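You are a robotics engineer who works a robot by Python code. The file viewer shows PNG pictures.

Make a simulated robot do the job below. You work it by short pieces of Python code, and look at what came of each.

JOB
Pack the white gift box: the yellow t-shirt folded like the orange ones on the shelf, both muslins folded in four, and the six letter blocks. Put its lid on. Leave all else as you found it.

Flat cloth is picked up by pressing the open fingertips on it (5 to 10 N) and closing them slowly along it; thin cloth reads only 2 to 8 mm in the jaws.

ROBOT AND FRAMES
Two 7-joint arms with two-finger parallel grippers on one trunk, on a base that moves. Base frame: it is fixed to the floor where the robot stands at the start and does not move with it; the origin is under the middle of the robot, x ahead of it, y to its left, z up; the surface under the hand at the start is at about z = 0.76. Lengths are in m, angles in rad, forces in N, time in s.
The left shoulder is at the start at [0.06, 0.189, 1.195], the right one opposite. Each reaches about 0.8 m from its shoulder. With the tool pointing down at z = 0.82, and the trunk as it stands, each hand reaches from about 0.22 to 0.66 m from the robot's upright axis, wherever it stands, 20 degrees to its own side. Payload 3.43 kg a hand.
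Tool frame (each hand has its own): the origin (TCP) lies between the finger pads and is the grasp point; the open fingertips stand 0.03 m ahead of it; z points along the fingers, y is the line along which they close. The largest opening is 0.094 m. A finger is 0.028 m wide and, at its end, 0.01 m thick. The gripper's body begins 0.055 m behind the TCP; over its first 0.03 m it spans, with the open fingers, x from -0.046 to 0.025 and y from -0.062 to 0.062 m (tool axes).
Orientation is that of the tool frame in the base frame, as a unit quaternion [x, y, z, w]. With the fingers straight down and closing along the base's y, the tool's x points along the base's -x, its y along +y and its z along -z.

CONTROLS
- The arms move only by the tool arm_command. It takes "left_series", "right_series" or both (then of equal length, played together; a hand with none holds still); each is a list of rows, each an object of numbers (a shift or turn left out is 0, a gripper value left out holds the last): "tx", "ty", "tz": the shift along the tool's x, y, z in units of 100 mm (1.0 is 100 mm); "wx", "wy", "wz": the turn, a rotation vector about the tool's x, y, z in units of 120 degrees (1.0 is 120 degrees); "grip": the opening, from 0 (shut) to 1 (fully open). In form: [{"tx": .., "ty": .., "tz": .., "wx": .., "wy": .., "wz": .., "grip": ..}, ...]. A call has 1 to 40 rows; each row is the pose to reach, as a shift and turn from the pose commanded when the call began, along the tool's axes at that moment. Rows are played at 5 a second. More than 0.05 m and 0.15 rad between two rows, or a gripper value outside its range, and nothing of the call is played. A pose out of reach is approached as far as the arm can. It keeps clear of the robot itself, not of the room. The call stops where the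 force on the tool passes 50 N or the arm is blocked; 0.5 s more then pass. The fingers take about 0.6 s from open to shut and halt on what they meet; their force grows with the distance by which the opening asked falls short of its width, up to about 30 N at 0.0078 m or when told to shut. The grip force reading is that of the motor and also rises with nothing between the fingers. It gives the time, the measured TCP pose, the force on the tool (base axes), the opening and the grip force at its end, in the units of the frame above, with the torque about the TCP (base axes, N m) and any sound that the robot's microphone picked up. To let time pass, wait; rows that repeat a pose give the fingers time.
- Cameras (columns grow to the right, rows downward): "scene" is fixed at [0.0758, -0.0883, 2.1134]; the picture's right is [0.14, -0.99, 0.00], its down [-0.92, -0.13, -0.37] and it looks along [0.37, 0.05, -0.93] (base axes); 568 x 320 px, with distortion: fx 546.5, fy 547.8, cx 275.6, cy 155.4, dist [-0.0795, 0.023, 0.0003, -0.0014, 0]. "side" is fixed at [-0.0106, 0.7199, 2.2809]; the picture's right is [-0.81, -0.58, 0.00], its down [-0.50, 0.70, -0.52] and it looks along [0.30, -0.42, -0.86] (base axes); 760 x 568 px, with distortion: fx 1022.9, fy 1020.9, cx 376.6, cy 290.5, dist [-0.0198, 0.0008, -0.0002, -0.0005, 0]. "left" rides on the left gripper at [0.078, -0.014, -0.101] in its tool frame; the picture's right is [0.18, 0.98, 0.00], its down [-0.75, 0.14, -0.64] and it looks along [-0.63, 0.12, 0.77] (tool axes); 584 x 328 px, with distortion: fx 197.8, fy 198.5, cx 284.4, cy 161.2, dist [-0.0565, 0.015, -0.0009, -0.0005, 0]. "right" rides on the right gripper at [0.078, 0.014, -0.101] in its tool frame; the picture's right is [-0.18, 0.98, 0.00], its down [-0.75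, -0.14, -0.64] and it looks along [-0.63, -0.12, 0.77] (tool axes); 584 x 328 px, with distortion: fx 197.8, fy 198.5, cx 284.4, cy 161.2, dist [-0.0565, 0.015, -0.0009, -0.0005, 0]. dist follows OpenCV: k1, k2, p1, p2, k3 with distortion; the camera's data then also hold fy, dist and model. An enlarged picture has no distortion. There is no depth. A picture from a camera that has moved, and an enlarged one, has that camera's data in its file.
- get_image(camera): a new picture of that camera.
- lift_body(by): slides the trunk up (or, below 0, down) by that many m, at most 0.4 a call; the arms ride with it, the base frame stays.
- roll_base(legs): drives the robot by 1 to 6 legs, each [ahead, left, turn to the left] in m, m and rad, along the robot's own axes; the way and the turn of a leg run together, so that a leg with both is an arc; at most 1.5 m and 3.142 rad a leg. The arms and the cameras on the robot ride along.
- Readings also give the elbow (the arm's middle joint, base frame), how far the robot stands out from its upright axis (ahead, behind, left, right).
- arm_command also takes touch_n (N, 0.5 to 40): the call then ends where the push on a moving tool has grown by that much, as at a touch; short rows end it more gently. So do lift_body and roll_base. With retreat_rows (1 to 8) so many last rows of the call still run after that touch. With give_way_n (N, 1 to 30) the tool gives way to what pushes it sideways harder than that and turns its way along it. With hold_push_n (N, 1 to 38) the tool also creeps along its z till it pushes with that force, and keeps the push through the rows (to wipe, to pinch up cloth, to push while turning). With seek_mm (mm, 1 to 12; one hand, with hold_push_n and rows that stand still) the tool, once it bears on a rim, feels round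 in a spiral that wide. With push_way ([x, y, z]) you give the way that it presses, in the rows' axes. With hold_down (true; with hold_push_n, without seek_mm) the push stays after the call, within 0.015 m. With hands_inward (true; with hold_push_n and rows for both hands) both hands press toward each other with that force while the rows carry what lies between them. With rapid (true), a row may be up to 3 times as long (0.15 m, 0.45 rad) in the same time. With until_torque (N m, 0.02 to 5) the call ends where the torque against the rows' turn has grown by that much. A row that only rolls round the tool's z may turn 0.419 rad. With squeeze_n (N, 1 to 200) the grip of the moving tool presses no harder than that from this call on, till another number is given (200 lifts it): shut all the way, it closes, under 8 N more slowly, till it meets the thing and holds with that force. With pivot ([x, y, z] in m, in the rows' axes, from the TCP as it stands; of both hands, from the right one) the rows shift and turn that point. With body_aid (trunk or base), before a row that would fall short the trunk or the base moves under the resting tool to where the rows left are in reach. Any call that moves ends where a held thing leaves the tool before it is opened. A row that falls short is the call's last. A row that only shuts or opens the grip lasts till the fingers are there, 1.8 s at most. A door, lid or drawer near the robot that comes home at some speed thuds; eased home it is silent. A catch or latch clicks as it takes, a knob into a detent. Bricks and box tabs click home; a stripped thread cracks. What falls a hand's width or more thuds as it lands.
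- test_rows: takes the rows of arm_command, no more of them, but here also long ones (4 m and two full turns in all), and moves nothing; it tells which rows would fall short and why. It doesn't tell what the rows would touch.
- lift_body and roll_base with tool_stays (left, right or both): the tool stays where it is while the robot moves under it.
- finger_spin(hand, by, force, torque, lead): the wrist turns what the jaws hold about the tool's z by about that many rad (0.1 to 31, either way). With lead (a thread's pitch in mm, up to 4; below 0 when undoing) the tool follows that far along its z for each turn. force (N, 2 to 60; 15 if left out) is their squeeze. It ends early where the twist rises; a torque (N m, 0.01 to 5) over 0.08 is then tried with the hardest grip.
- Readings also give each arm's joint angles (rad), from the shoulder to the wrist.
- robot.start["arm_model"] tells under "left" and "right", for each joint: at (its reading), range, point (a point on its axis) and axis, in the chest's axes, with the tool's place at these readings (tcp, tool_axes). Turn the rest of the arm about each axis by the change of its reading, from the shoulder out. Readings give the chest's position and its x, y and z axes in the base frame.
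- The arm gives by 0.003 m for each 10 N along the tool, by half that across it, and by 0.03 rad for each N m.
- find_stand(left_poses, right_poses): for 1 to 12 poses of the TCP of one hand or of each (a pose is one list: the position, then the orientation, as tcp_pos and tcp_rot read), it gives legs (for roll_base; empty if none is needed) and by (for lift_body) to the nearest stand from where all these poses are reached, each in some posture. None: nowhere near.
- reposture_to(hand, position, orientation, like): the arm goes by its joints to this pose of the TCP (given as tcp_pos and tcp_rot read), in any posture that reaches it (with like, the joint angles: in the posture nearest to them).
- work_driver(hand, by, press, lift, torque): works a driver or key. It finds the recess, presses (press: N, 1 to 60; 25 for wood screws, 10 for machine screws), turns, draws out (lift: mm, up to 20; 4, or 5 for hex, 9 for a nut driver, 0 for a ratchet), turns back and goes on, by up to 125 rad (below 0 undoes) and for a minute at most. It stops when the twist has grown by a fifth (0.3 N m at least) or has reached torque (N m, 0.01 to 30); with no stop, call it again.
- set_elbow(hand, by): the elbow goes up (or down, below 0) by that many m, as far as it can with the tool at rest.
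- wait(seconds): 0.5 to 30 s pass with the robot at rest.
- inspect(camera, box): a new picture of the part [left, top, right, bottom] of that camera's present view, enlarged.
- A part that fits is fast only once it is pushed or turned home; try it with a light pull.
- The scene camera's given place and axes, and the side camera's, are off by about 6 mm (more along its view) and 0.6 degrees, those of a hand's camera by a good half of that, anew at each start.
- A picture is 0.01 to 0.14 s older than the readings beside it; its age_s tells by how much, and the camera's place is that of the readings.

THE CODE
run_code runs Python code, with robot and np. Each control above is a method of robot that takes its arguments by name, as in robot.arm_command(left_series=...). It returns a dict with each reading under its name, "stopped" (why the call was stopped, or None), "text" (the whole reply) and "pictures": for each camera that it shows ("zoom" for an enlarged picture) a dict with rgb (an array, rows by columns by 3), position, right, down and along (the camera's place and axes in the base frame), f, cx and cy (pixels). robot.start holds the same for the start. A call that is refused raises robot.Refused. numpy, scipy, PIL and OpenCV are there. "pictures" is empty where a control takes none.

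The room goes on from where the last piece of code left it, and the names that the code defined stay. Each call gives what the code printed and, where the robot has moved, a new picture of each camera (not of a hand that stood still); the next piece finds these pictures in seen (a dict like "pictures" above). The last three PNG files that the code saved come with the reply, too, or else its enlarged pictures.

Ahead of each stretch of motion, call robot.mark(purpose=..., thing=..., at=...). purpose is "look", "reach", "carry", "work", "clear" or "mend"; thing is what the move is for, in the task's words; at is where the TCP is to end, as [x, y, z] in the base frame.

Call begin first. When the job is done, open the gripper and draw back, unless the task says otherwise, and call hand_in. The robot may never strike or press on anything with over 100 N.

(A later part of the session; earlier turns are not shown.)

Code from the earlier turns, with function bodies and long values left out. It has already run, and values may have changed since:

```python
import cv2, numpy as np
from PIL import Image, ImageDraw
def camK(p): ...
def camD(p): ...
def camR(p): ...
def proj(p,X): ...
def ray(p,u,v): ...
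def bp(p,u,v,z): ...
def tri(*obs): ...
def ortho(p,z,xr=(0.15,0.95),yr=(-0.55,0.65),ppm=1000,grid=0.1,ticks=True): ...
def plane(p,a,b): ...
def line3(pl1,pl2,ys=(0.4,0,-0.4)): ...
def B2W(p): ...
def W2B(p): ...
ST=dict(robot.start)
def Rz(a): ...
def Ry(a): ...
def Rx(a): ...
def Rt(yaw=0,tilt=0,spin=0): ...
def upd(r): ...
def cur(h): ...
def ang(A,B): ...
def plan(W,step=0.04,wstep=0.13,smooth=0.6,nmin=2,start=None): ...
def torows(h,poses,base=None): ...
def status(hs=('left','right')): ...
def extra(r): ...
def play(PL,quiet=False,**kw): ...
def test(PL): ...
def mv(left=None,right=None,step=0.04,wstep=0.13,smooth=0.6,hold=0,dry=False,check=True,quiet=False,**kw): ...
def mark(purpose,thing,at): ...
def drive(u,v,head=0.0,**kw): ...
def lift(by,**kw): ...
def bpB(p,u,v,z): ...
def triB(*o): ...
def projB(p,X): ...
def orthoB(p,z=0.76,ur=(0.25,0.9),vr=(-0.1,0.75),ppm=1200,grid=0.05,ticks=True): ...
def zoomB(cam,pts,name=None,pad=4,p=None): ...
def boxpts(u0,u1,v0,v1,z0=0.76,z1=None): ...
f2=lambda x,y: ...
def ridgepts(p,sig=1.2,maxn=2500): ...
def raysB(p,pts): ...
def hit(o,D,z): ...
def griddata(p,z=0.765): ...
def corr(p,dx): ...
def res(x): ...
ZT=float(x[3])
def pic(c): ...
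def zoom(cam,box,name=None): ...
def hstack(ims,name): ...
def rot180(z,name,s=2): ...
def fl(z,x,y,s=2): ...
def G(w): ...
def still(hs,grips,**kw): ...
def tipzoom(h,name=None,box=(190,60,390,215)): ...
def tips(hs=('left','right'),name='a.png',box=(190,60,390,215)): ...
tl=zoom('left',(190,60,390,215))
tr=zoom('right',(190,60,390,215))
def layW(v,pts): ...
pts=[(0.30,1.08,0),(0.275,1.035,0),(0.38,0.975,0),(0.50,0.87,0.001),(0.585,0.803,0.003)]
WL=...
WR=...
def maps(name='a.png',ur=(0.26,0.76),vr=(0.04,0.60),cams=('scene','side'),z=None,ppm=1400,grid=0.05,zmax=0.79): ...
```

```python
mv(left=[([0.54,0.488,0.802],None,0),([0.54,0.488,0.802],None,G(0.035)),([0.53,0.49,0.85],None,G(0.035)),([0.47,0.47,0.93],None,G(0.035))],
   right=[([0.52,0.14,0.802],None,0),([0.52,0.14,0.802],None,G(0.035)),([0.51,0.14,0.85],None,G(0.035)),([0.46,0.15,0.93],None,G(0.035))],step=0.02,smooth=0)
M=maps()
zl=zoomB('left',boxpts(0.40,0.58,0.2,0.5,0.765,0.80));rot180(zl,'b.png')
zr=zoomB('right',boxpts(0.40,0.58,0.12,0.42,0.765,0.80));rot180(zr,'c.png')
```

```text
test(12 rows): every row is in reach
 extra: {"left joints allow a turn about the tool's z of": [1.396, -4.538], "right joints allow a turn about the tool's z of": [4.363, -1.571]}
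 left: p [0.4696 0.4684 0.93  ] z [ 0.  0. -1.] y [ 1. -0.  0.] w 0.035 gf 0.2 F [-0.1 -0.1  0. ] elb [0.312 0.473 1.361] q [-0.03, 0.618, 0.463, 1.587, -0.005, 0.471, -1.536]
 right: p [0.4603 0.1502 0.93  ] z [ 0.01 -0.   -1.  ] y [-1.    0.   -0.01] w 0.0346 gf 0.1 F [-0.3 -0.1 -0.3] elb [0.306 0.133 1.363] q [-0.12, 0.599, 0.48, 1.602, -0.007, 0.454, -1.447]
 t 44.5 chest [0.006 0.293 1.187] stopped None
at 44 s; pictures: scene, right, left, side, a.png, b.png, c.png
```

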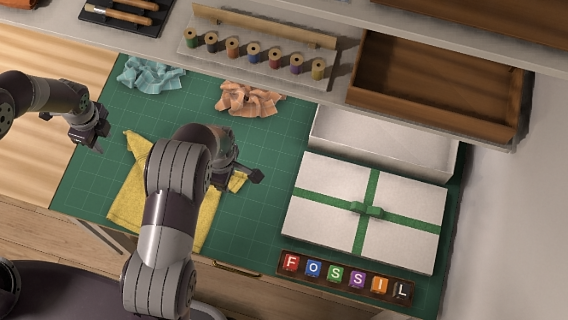

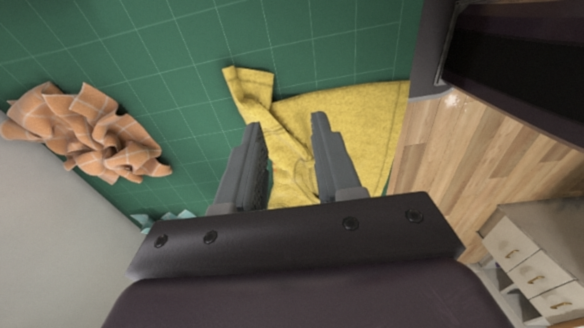

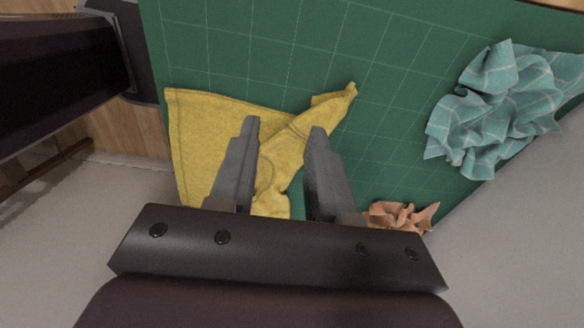

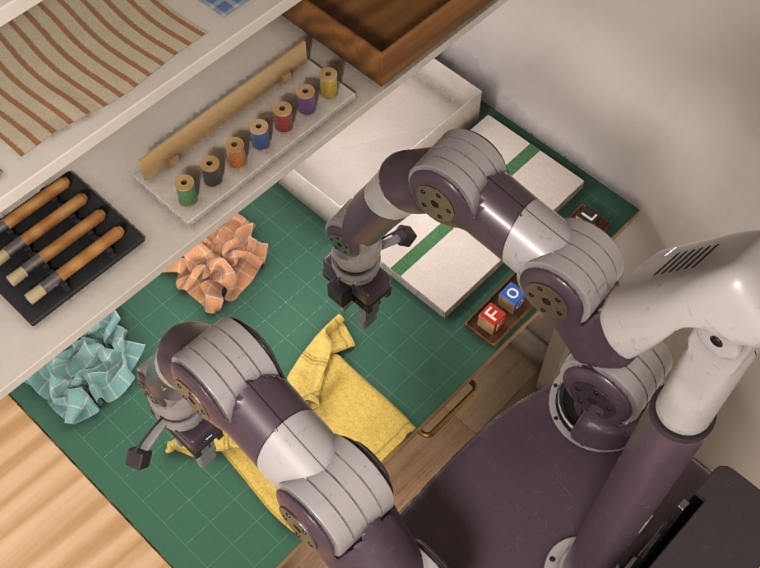

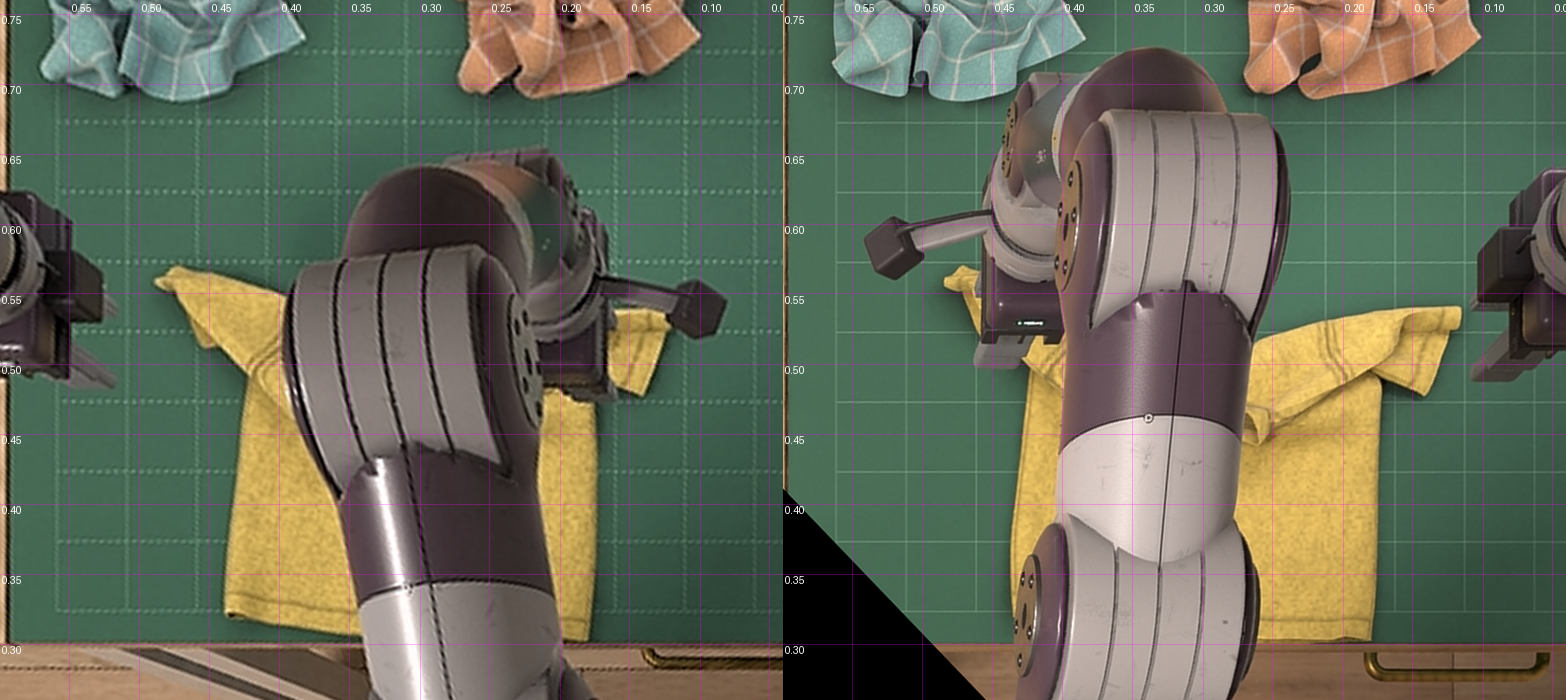

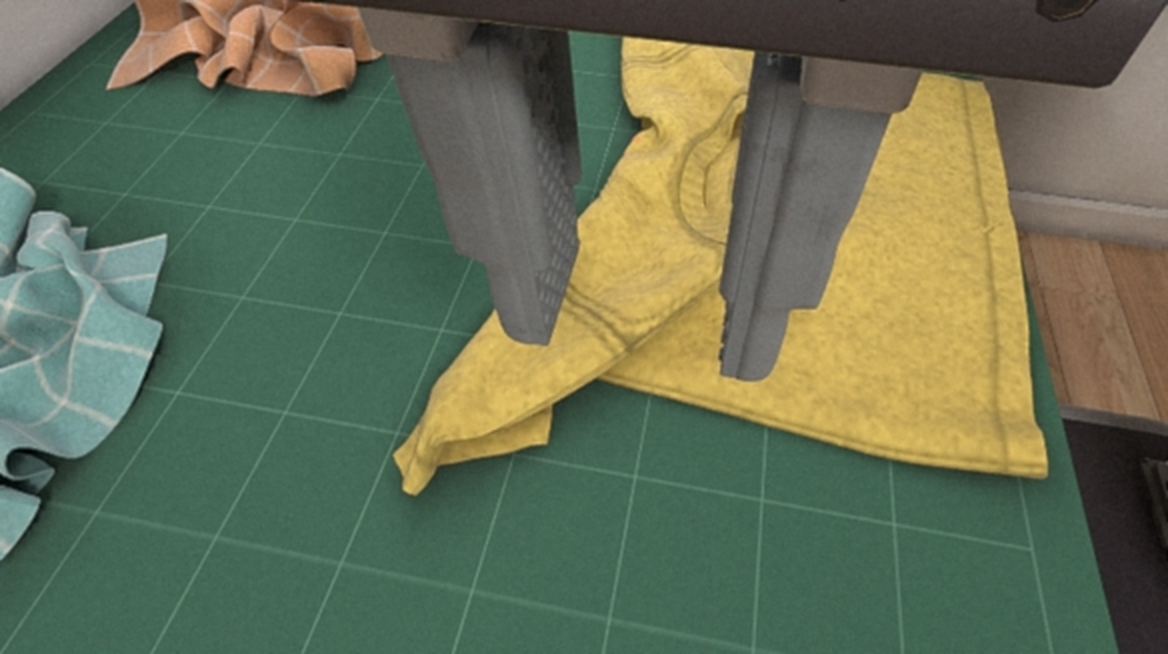

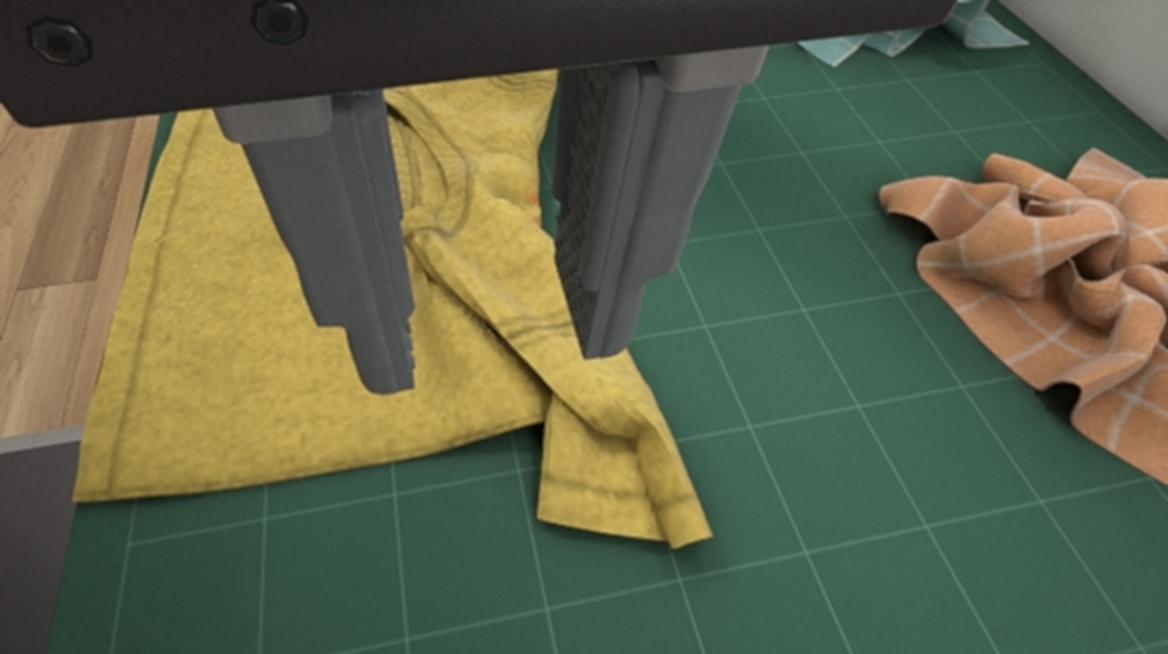

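```python
zs_=zoomB('side',boxpts(0.42,0.54,0.17,0.30,0.765,0.79),'a.png')
zc_=zoomB('scene',boxpts(0.42,0.57,0.36,0.50,0.765,0.79),'b.png')
zr2=zoomB('right',boxpts(0.43,0.52,0.2,0.37,0.77,0.79));rot180(zr2,'c.png')
```

```text
at 44 s; pictures: a.png, b.png, c.png
```

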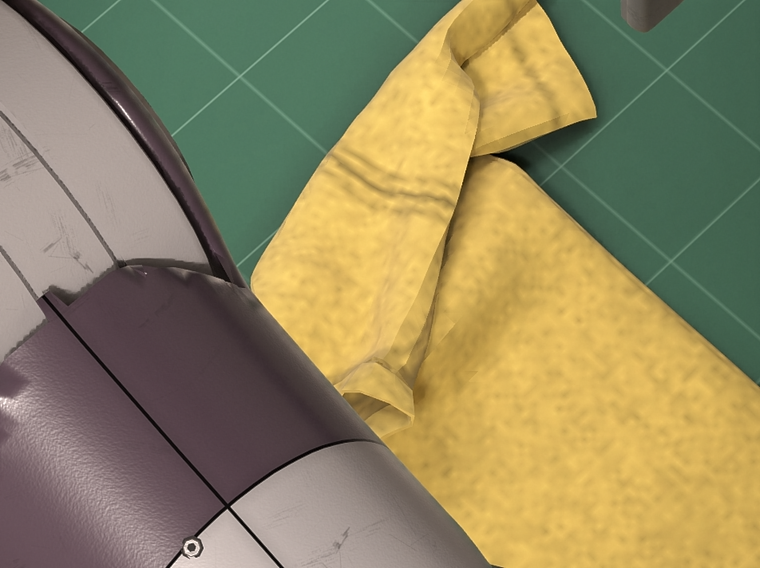

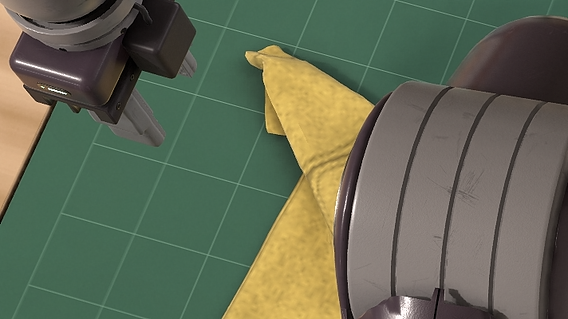

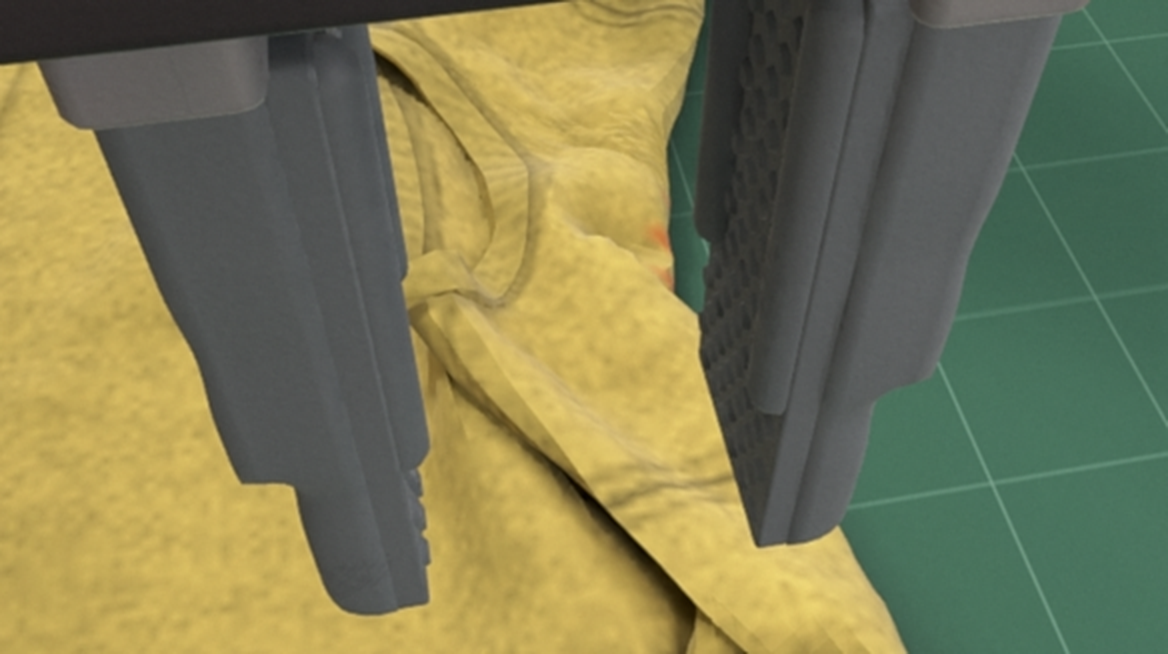

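```python
print('R shoulder pt',triB((zs_,452,210),fl(zr2,612,508)))
print('R neck base',triB((zs_,377,358),fl(zr2,462,291)))
print('R neck edge',triB((zs_,412,392),fl(zr2,410,312)))
print('L shoulder pt',triB((zc_,305,175),fl(zl,625,350)))
print('front neck centre',triB(fl(zl,675,185),fl(zr2,530,175)))
print('L sleeve tip',triB((zc_,250,60),fl(zl,412,492)))
print('L neck',triB(fl(zl,722,243),fl(zr2,412,28)))
print('R armpit',triB((zs_,497,156),fl(zr,541,423)))
print('R hem',triB((pic('side'),415,427),fl(zr,75,500)))
```

```text
R shoulder pt (array([0.477 , 0.2072, 0.7931]), [0.0004, 0.0004])
R neck base (array([0.4526, 0.2637, 0.8041]), [0.0002, 0.0002])
R neck edge (array([0.4391, 0.263 , 0.7992]), [0.0012, 0.0012])
L shoulder pt (array([0.4874, 0.4146, 0.7822]), [0.0013, 0.0013])
front neck centre (array([0.479 , 0.3179, 0.7844]), [0.0024, 0.0024])
L sleeve tip (array([0.556 , 0.4827, 0.7719]), [0.0019, 0.0019])
L neck (array([0.4524, 0.3648, 0.8012]), [0.0019, 0.0019])
R armpit (array([0.486 , 0.1769, 0.7755]), [0.0009, 0.0009])
R hem (array([0.3033, 0.1813, 0.7701]), [0.0002, 0.0002])
at 44 s; pictures: none, as the robot has not moved
```

```python
mark('work','yellow t-shirt collar',[0.59,0.31,0.81])
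mv(left=[([0.415,0.39,0.85],None,G(0.012)),([0.415,0.385,0.807],None,None)],
   right=[([0.405,0.24,0.85],None,G(0.012)),([0.405,0.245,0.807],None,None)],step=0.035,quiet=True)
mv(left=[([0.53,0.385,0.807],None,None),([0.595,0.40,0.807],None,None)],
   right=[([0.52,0.24,0.807],None,None),([0.585,0.22,0.807],None,None)],step=0.016)
M=maps()
```

```text
test(7 rows): every row is in reach
 extra: {"left joints allow a turn about the tool's z of": [1.571, -4.363], "right joints allow a turn about the tool's z of": [4.189, -1.745]}
 test(13 rows): every row is in reach
 extra: {"left joints allow a turn about the tool's z of": [1.571, -4.363], "right joints allow a turn about the tool's z of": [4.363, -1.571]}
 left: p [0.5943 0.3999 0.8073] z [ 0. -0. -1.] y [ 1. -0.  0.] w 0.012 gf 0.2 F [-0.1  0.1  0.1] elb [0.378 0.434 1.181] q [-0.148, 1.426, 0.091, 0.84, 0.005, 0.778, -1.426]
 right: p [0.5861 0.2195 0.8072] z [-0. -0. -1.] y [-1.  0.  0.] w 0.0122 gf 0.1 F [-0.2 -0.1 -0.4] elb [0.371 0.172 1.178] q [-0.223, 1.398, 0.169, 0.775, -0.002, 0.799, -1.349]
 t 49.5 chest [0.007 0.293 1.184] stopped None
at 49 s; pictures: scene, right, left, side, a.png
```

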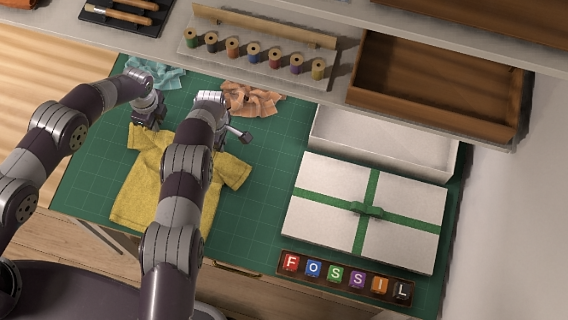

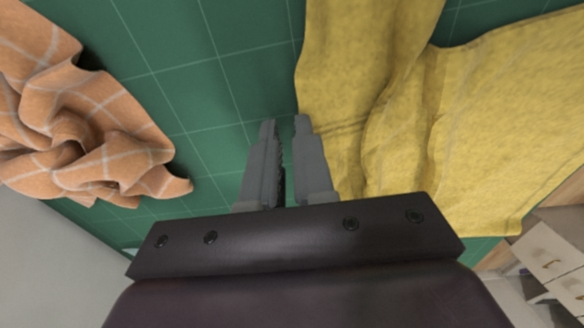

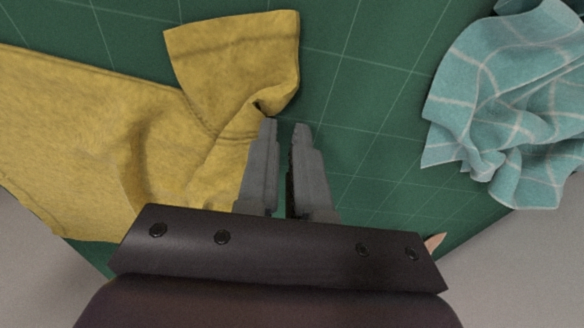

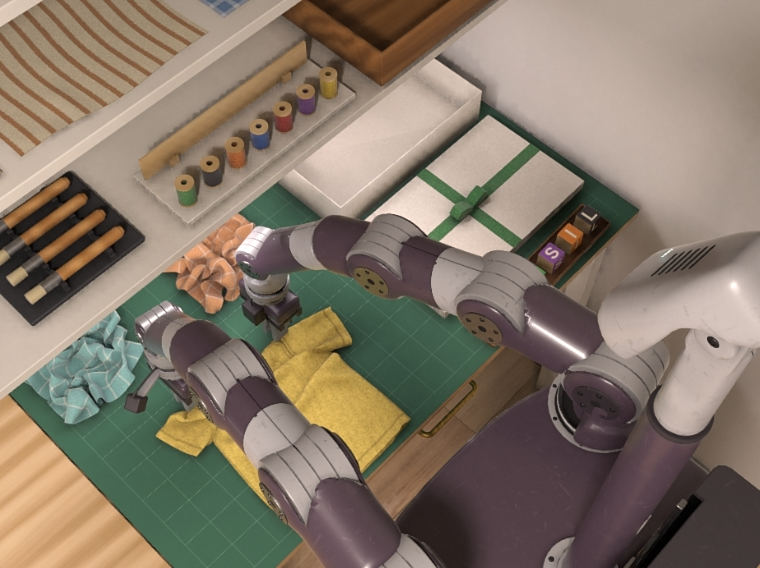

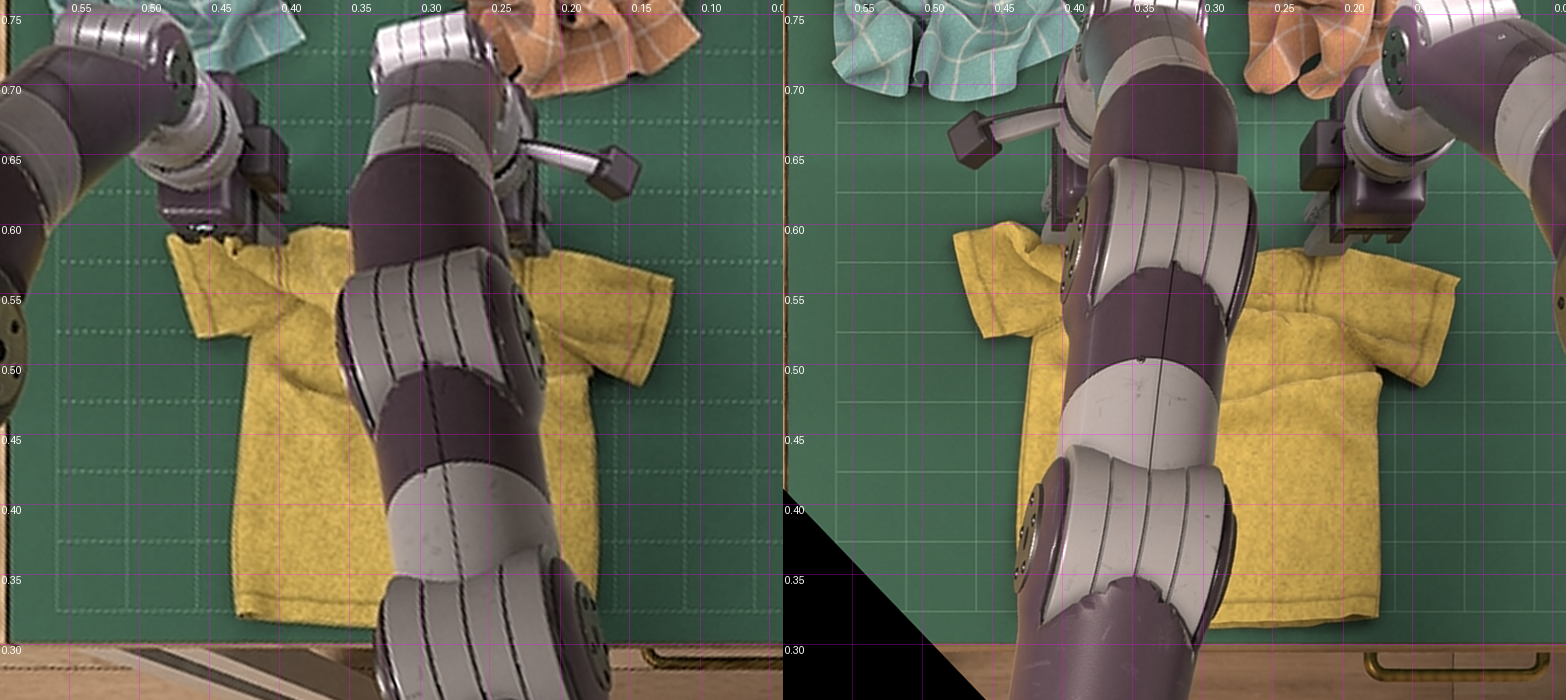

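```python
zs_=zoomB('side',boxpts(0.44,0.62,0.10,0.32,0.765,0.79),'a.png')
zc_=zoomB('scene',boxpts(0.44,0.62,0.30,0.50,0.765,0.79));Image.fromarray(zc_['rgb']).resize((1136,638),Image.LANCZOS).save('b.png')
tips(name='c.png',box=(100,0,470,230))
```

```text
at 49 s; pictures: a.png, b.png, c.png
```

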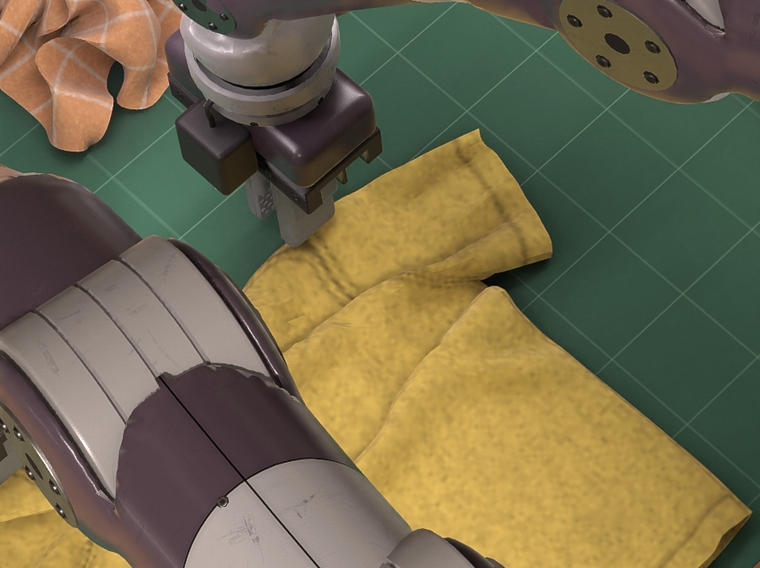

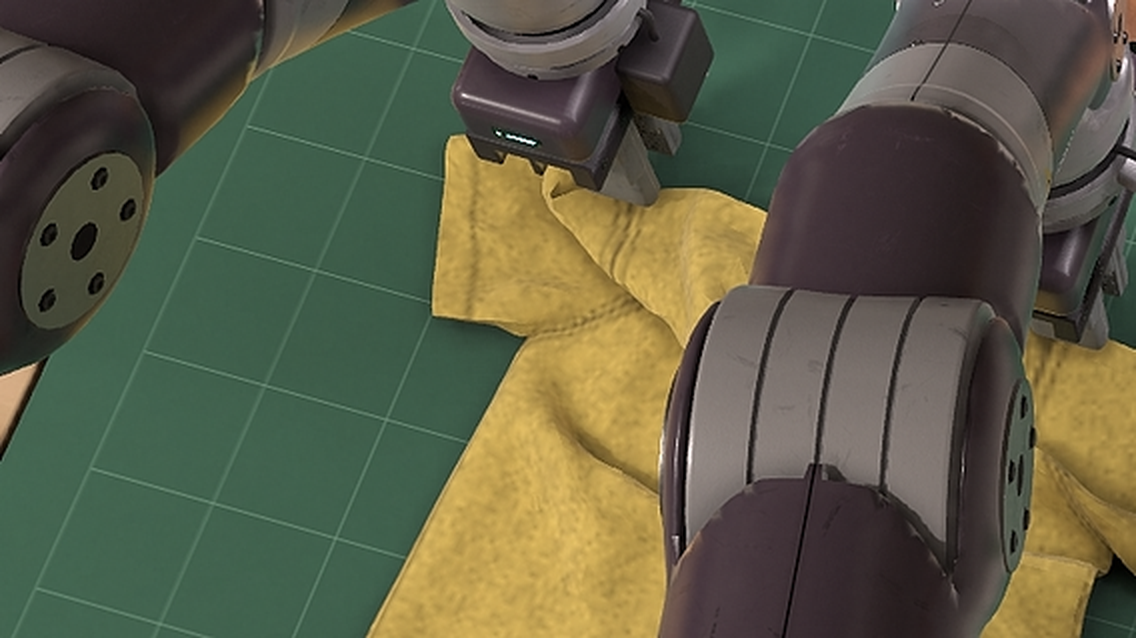

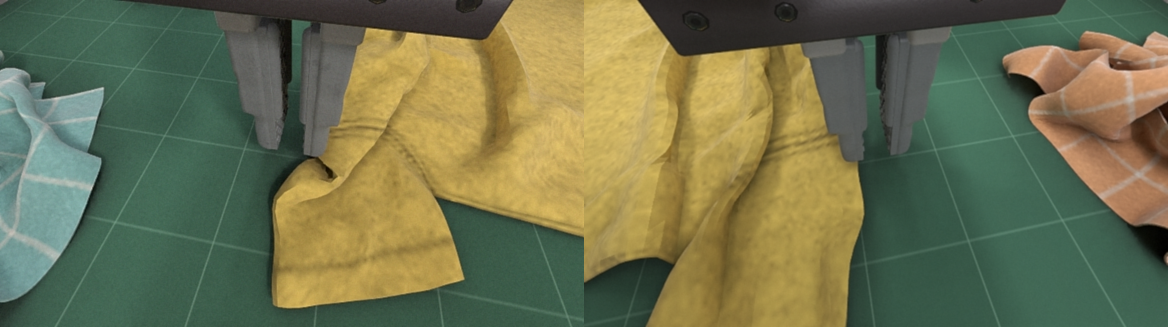

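```python
ZP=0.7945
def pinch(hs,w,n=6,pre=4,steps=4):
    return still(hs,[G(w)]*pre+list(np.linspace(G(w),0,steps+1)[1:])+[0],hold_push_n=n)
def shelf_clear(p,R,elbow=None):
    "least gap of gripper/wrist to lower shelf (with things on it), upper shelf and right wall"
    pts=[(p+R@np.array([x,y,z]),0.0) for x in(-0.05,0.03) for y in(-0.066,0.066) for z in(-0.055,-0.115)]
    pts+=[(p+R@np.array([0.078,0,-0.101]),0.035),(p-0.14*R[:,2],0.043),(p-0.205*R[:,2],0.042),(p+0.02*R[:,2],0.015)]
    if elbow is not None: pts+=[((p-0.205*R[:,2])*(1-t)+elbow*t,0.04+0.015*t) for t in np.linspace(0,1,12)]
    best=9
    for q,r in pts:
        for z0,z1 in((1.09,1.20),(1.385,1.50)):
            du=max(0.618-q[0],0);dz=max(z0-q[2],q[2]-z1,0);best=min(best,np.hypot(du,dz)-r)
        best=min(best,q[1]+0.42-r)
    return best
def mv(left=None,right=None,step=0.04,wstep=0.13,smooth=0.6,hold=0,dry=False,check=True,quiet=False,minclear=0.015,**kw):
    W={h:w for h,w in(('left',left),('right',right)) if w}
    PL=plan(W,step,wstep,smooth)
    for h in PL: PL[h]+= [PL[h][-1]]*hold
    c={h:round(min(shelf_clear(p,R) for p,R,g in PL[h]),3) for h in PL};print(' shelf gap',c)
    if dry: return test(PL)
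    if min(c.values())<minclear: raise RuntimeError('too near the shelf')
    if check and not test(PL): raise RuntimeError('not in reach')
    return play(PL,quiet,**kw)
def extra(r):
    ks=[k for k in r if k not in robot.start and k not in('text','pictures') and 'joints allow' not in k]
    if ks: print(' extra:',{k:r[k] for k in ks})
mark('reach','yellow t-shirt shoulders',[0.59,0.385,0.795])
mv(left=[([0.594,0.39,0.822],None,G(0.04)),([0.590,0.383,0.799],None,None)],
   right=[([0.584,0.222,0.822],None,G(0.04)),([0.577,0.226,0.799],None,None)],step=0.02,smooth=0,quiet=True)
pinch(('left','right'),0.04)
tips()
```

```text
shelf gap {'left': np.float64(0.029), 'right': np.float64(0.033)}
 test(4 rows): every row is in reach
 extra: {'left_mean force': [-1.3, 0.46, 5.44], 'right_mean force': [-1.24, 0.04, 5.49]}
 left: p [0.5907 0.3826 0.7943] z [-0.01  0.   -1.  ] y [ 1.   -0.   -0.01] w 0.0067 gf 3.5 F [-1.8  0.4  6.6] elb [0.376 0.422 1.164] q [-0.183, 1.489, 0.073, 0.782, 0.0, 0.801, -1.388]
 right: p [0.5763 0.2265 0.7927] z [-0. -0. -1.] y [-1.  0.  0.] w 0.0024 gf 26.4 F [-0.2  0.2  4.3] elb [0.369 0.177 1.17 ] q [-0.239, 1.414, 0.187, 0.778, -0.002, 0.763, -1.333]
 t 57.8 chest [0.005 0.293 1.184] stopped None
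at 58 s; pictures: scene, right, left, side, a.png
```

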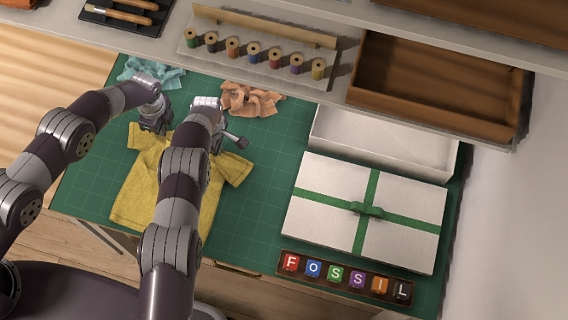

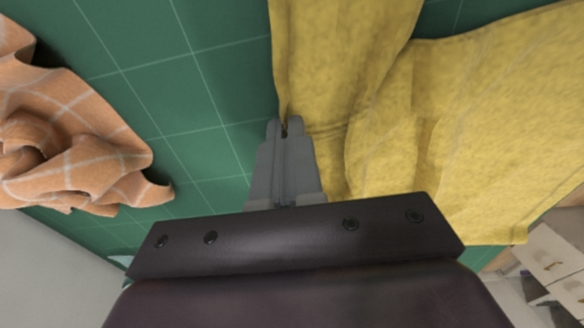

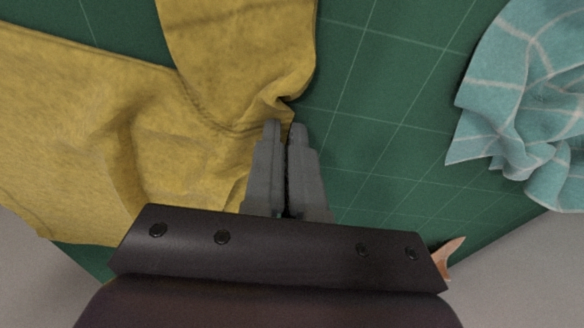

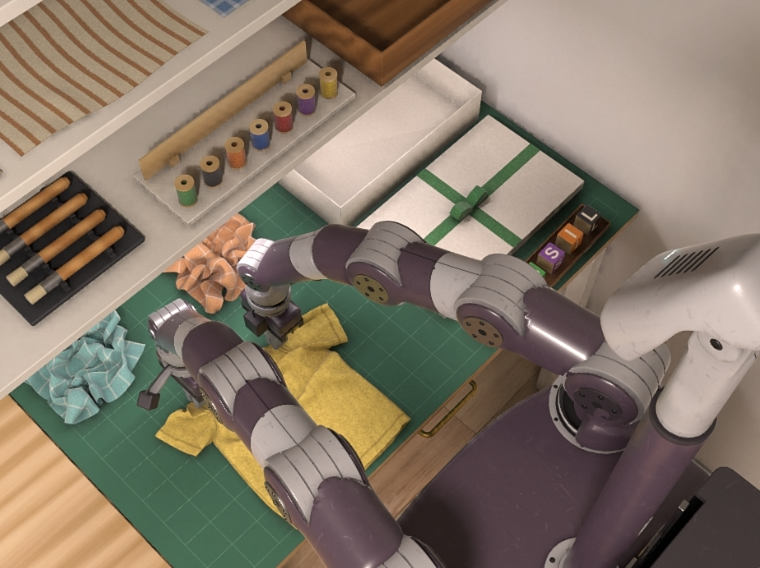

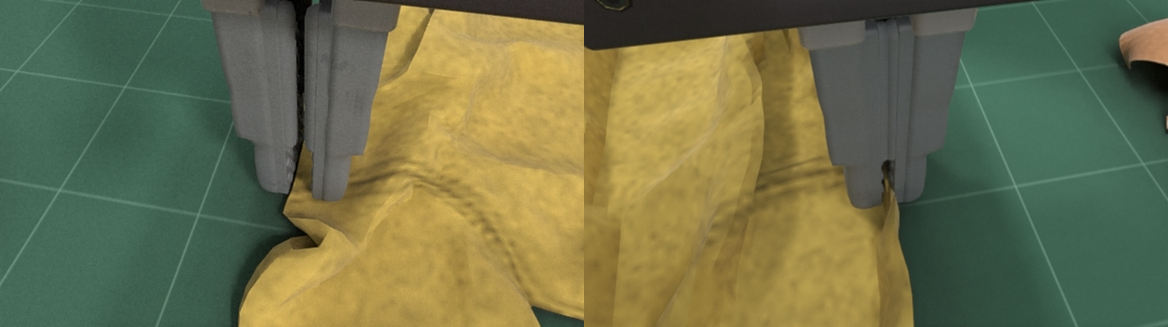

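```python
still(('left',),[0,0,0],hold_push_n=3)
if ST['left_grasp_force']>15:
    mark('work','yellow t-shirt',[0.64,0.39,0.803])
    mv(left=[([0.605,0.388,0.835],Rt(0,12,-90),0),([0.635,0.390,0.83],Rt(0,20,-90),0)],
       right=[([0.595,0.222,0.835],Rt(0,12,90),0),([0.625,0.220,0.83],Rt(0,20,90),0)],step=0.012,wstep=0.07)
    M=maps()
tips(name='b.png')
```

```text
extra: {'left_mean force': [-1.41, -0.18, 4.4], 'right_mean force': [-0.64, 0.36, 5.11]}
 left: p [0.5905 0.3834 0.7947] z [-0. -0. -1.] y [ 1. -0. -0.] w 0.0022 gf 26.7 F [-1.4 -0.8  3.3] elb [0.376 0.423 1.167] q [-0.18, 1.477, 0.08, 0.794, 0.003, 0.789, -1.391]
 t 58.6 chest [0.006 0.293 1.184] stopped None
 shelf gap {'left': np.float64(0.037), 'right': np.float64(0.044)}
 test(8 rows): every row is in reach
 left: p [0.6347 0.3899 0.8284] z [ 0.34  0.   -0.94] y [0.94 0.   0.34] w 0.0022 gf 27.1 F [-0.2 -0.   0. ] elb [0.371 0.425 1.215] q [-0.178, 1.248, 0.234, 0.997, -0.199, 0.323, -1.21]
 right: p [0.6253 0.2203 0.8285] z [ 0.34 -0.   -0.94] y [-0.94 -0.   -0.34] w 0.0024 gf 26.1 F [-0.4  0.2  0. ] elb [0.362 0.175 1.213] q [-0.237, 1.196, 0.344, 0.934, -0.25, 0.333, -1.115]
 t 60.7 chest [0.007 0.293 1.184] stopped None
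at 61 s; pictures: scene, right, left, side, a.png, b.png
```

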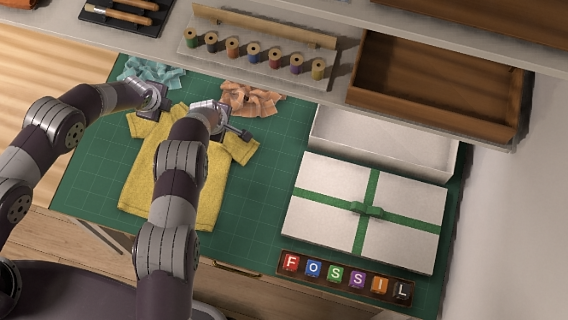

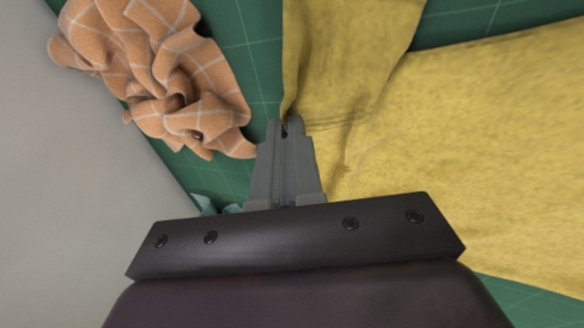

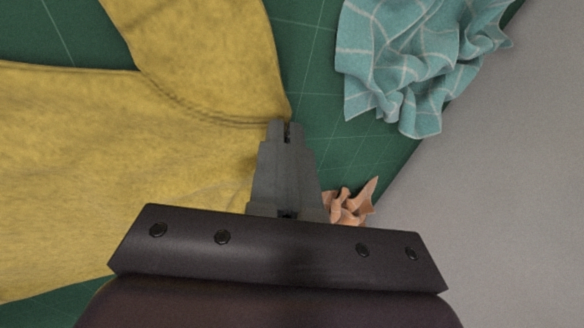

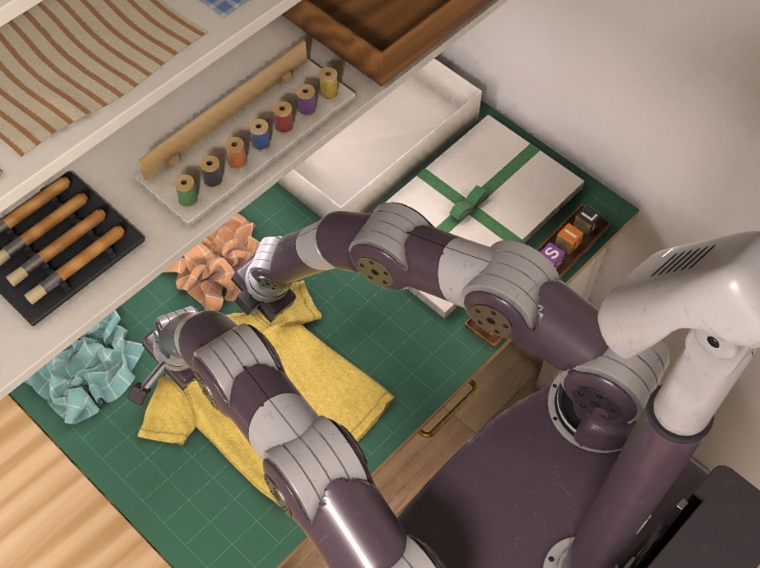

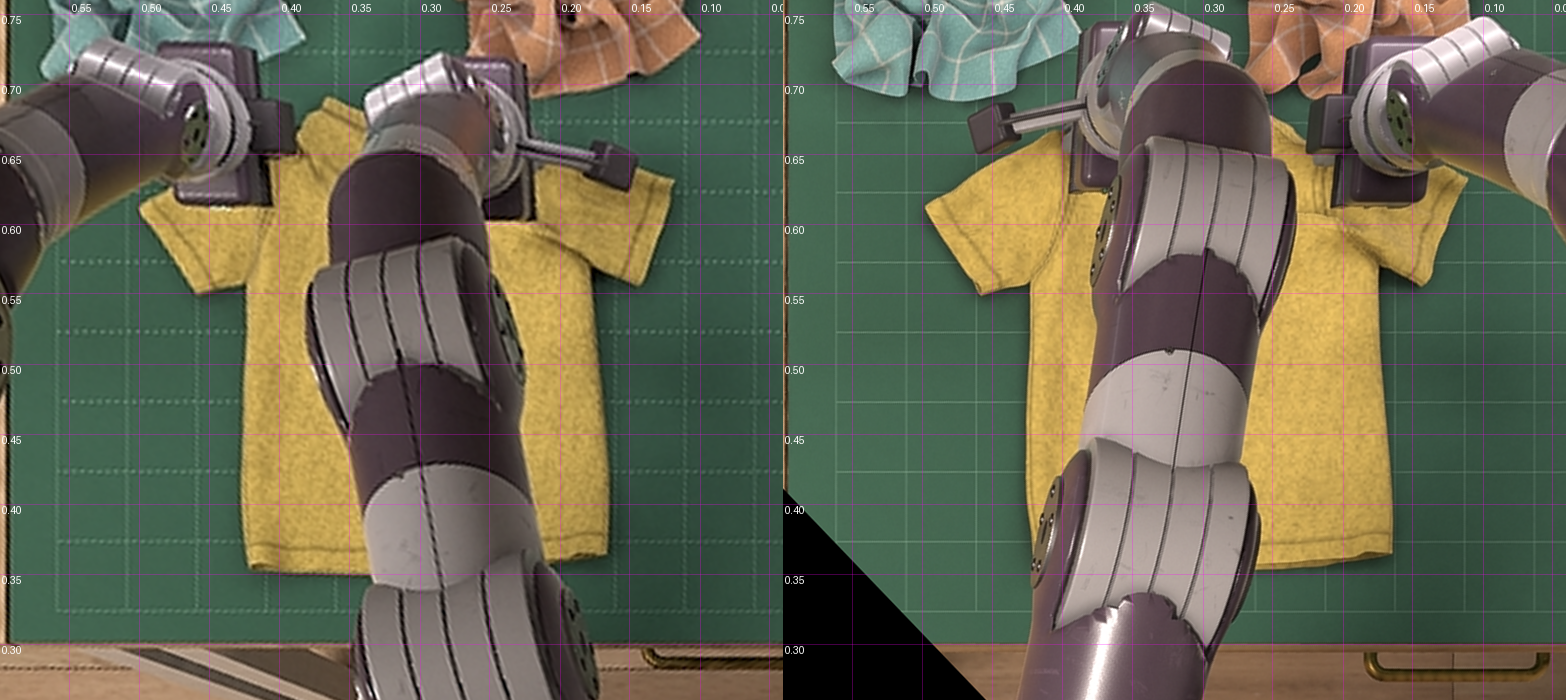

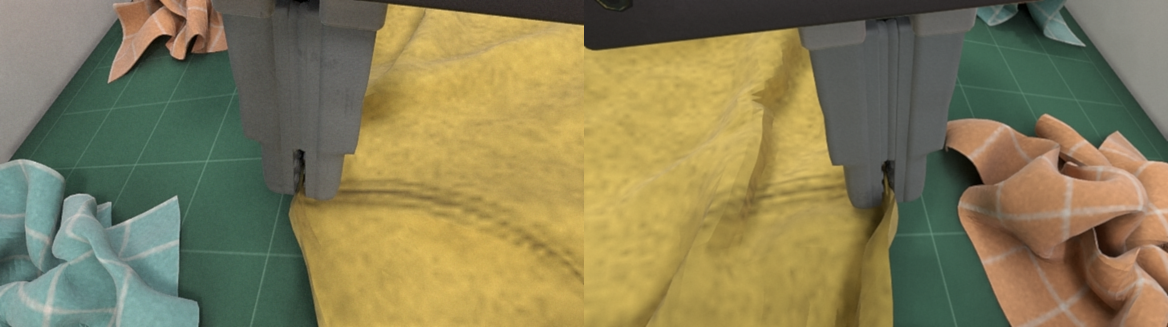

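```python
mark('clear','yellow t-shirt',[0.58,0.49,0.88])
mv(left=[([0.640,0.391,0.805],None,0),([0.648,0.391,0.808],None,G(0.025)),([0.635,0.395,0.84],None,G(0.03))],
   right=[([0.630,0.219,0.805],None,0),([0.638,0.219,0.808],None,G(0.025)),([0.625,0.219,0.84],None,G(0.03))],step=0.015,smooth=0,quiet=True)
mark('reach','yellow t-shirt left sleeve and hem corner',[0.60,0.49,0.80])
mv(left=[([0.58,0.44,0.875],Rt(0,20,-55),G(0.045)),([0.575,0.50,0.88],Rt(0,18,0),G(0.045))],
   right=[([0.50,0.23,0.89],Rt(0,10,55),G(0.045)),([0.375,0.37,0.89],Rt(0,0,0),G(0.045))])
M=maps(cams=('scene','side'))
hstack([orthoB(pic(c),ZT+0.004,(0.26,0.76),(0.04,0.60),1400,0.05) for c in('left','right')],'b.png')
```

```text
shelf gap {'left': np.float64(0.036), 'right': np.float64(0.044)}
 test(6 rows): every row is in reach
 shelf gap {'left': np.float64(0.038), 'right': np.float64(0.048)}
 test(14 rows): every row is in reach
 left: p [0.5745 0.5002 0.8797] z [ 0.31 -0.   -0.95] y [-0.01  1.   -0.  ] w 0.0461 gf 0.1 F [ 0.1 -0.1 -0.1] elb [0.347 0.493 1.296] q [0.044, 0.866, 0.44, 1.326, 0.07, 0.194, -0.101]
 right: p [0.3744 0.3706 0.8899] z [ 0.  0. -1.] y [-0.  1.  0.] w 0.0456 gf 0.1 F [-0.1 -0.2  0. ] elb [0.258 0.271 1.323] q [-0.714, 0.641, 0.646, 1.398, -0.007, 0.454, 0.716]
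 t 66.1 chest [0.006 0.294 1.184] stopped None
at 66 s; pictures: scene, right, left, side, a.png, b.png
```

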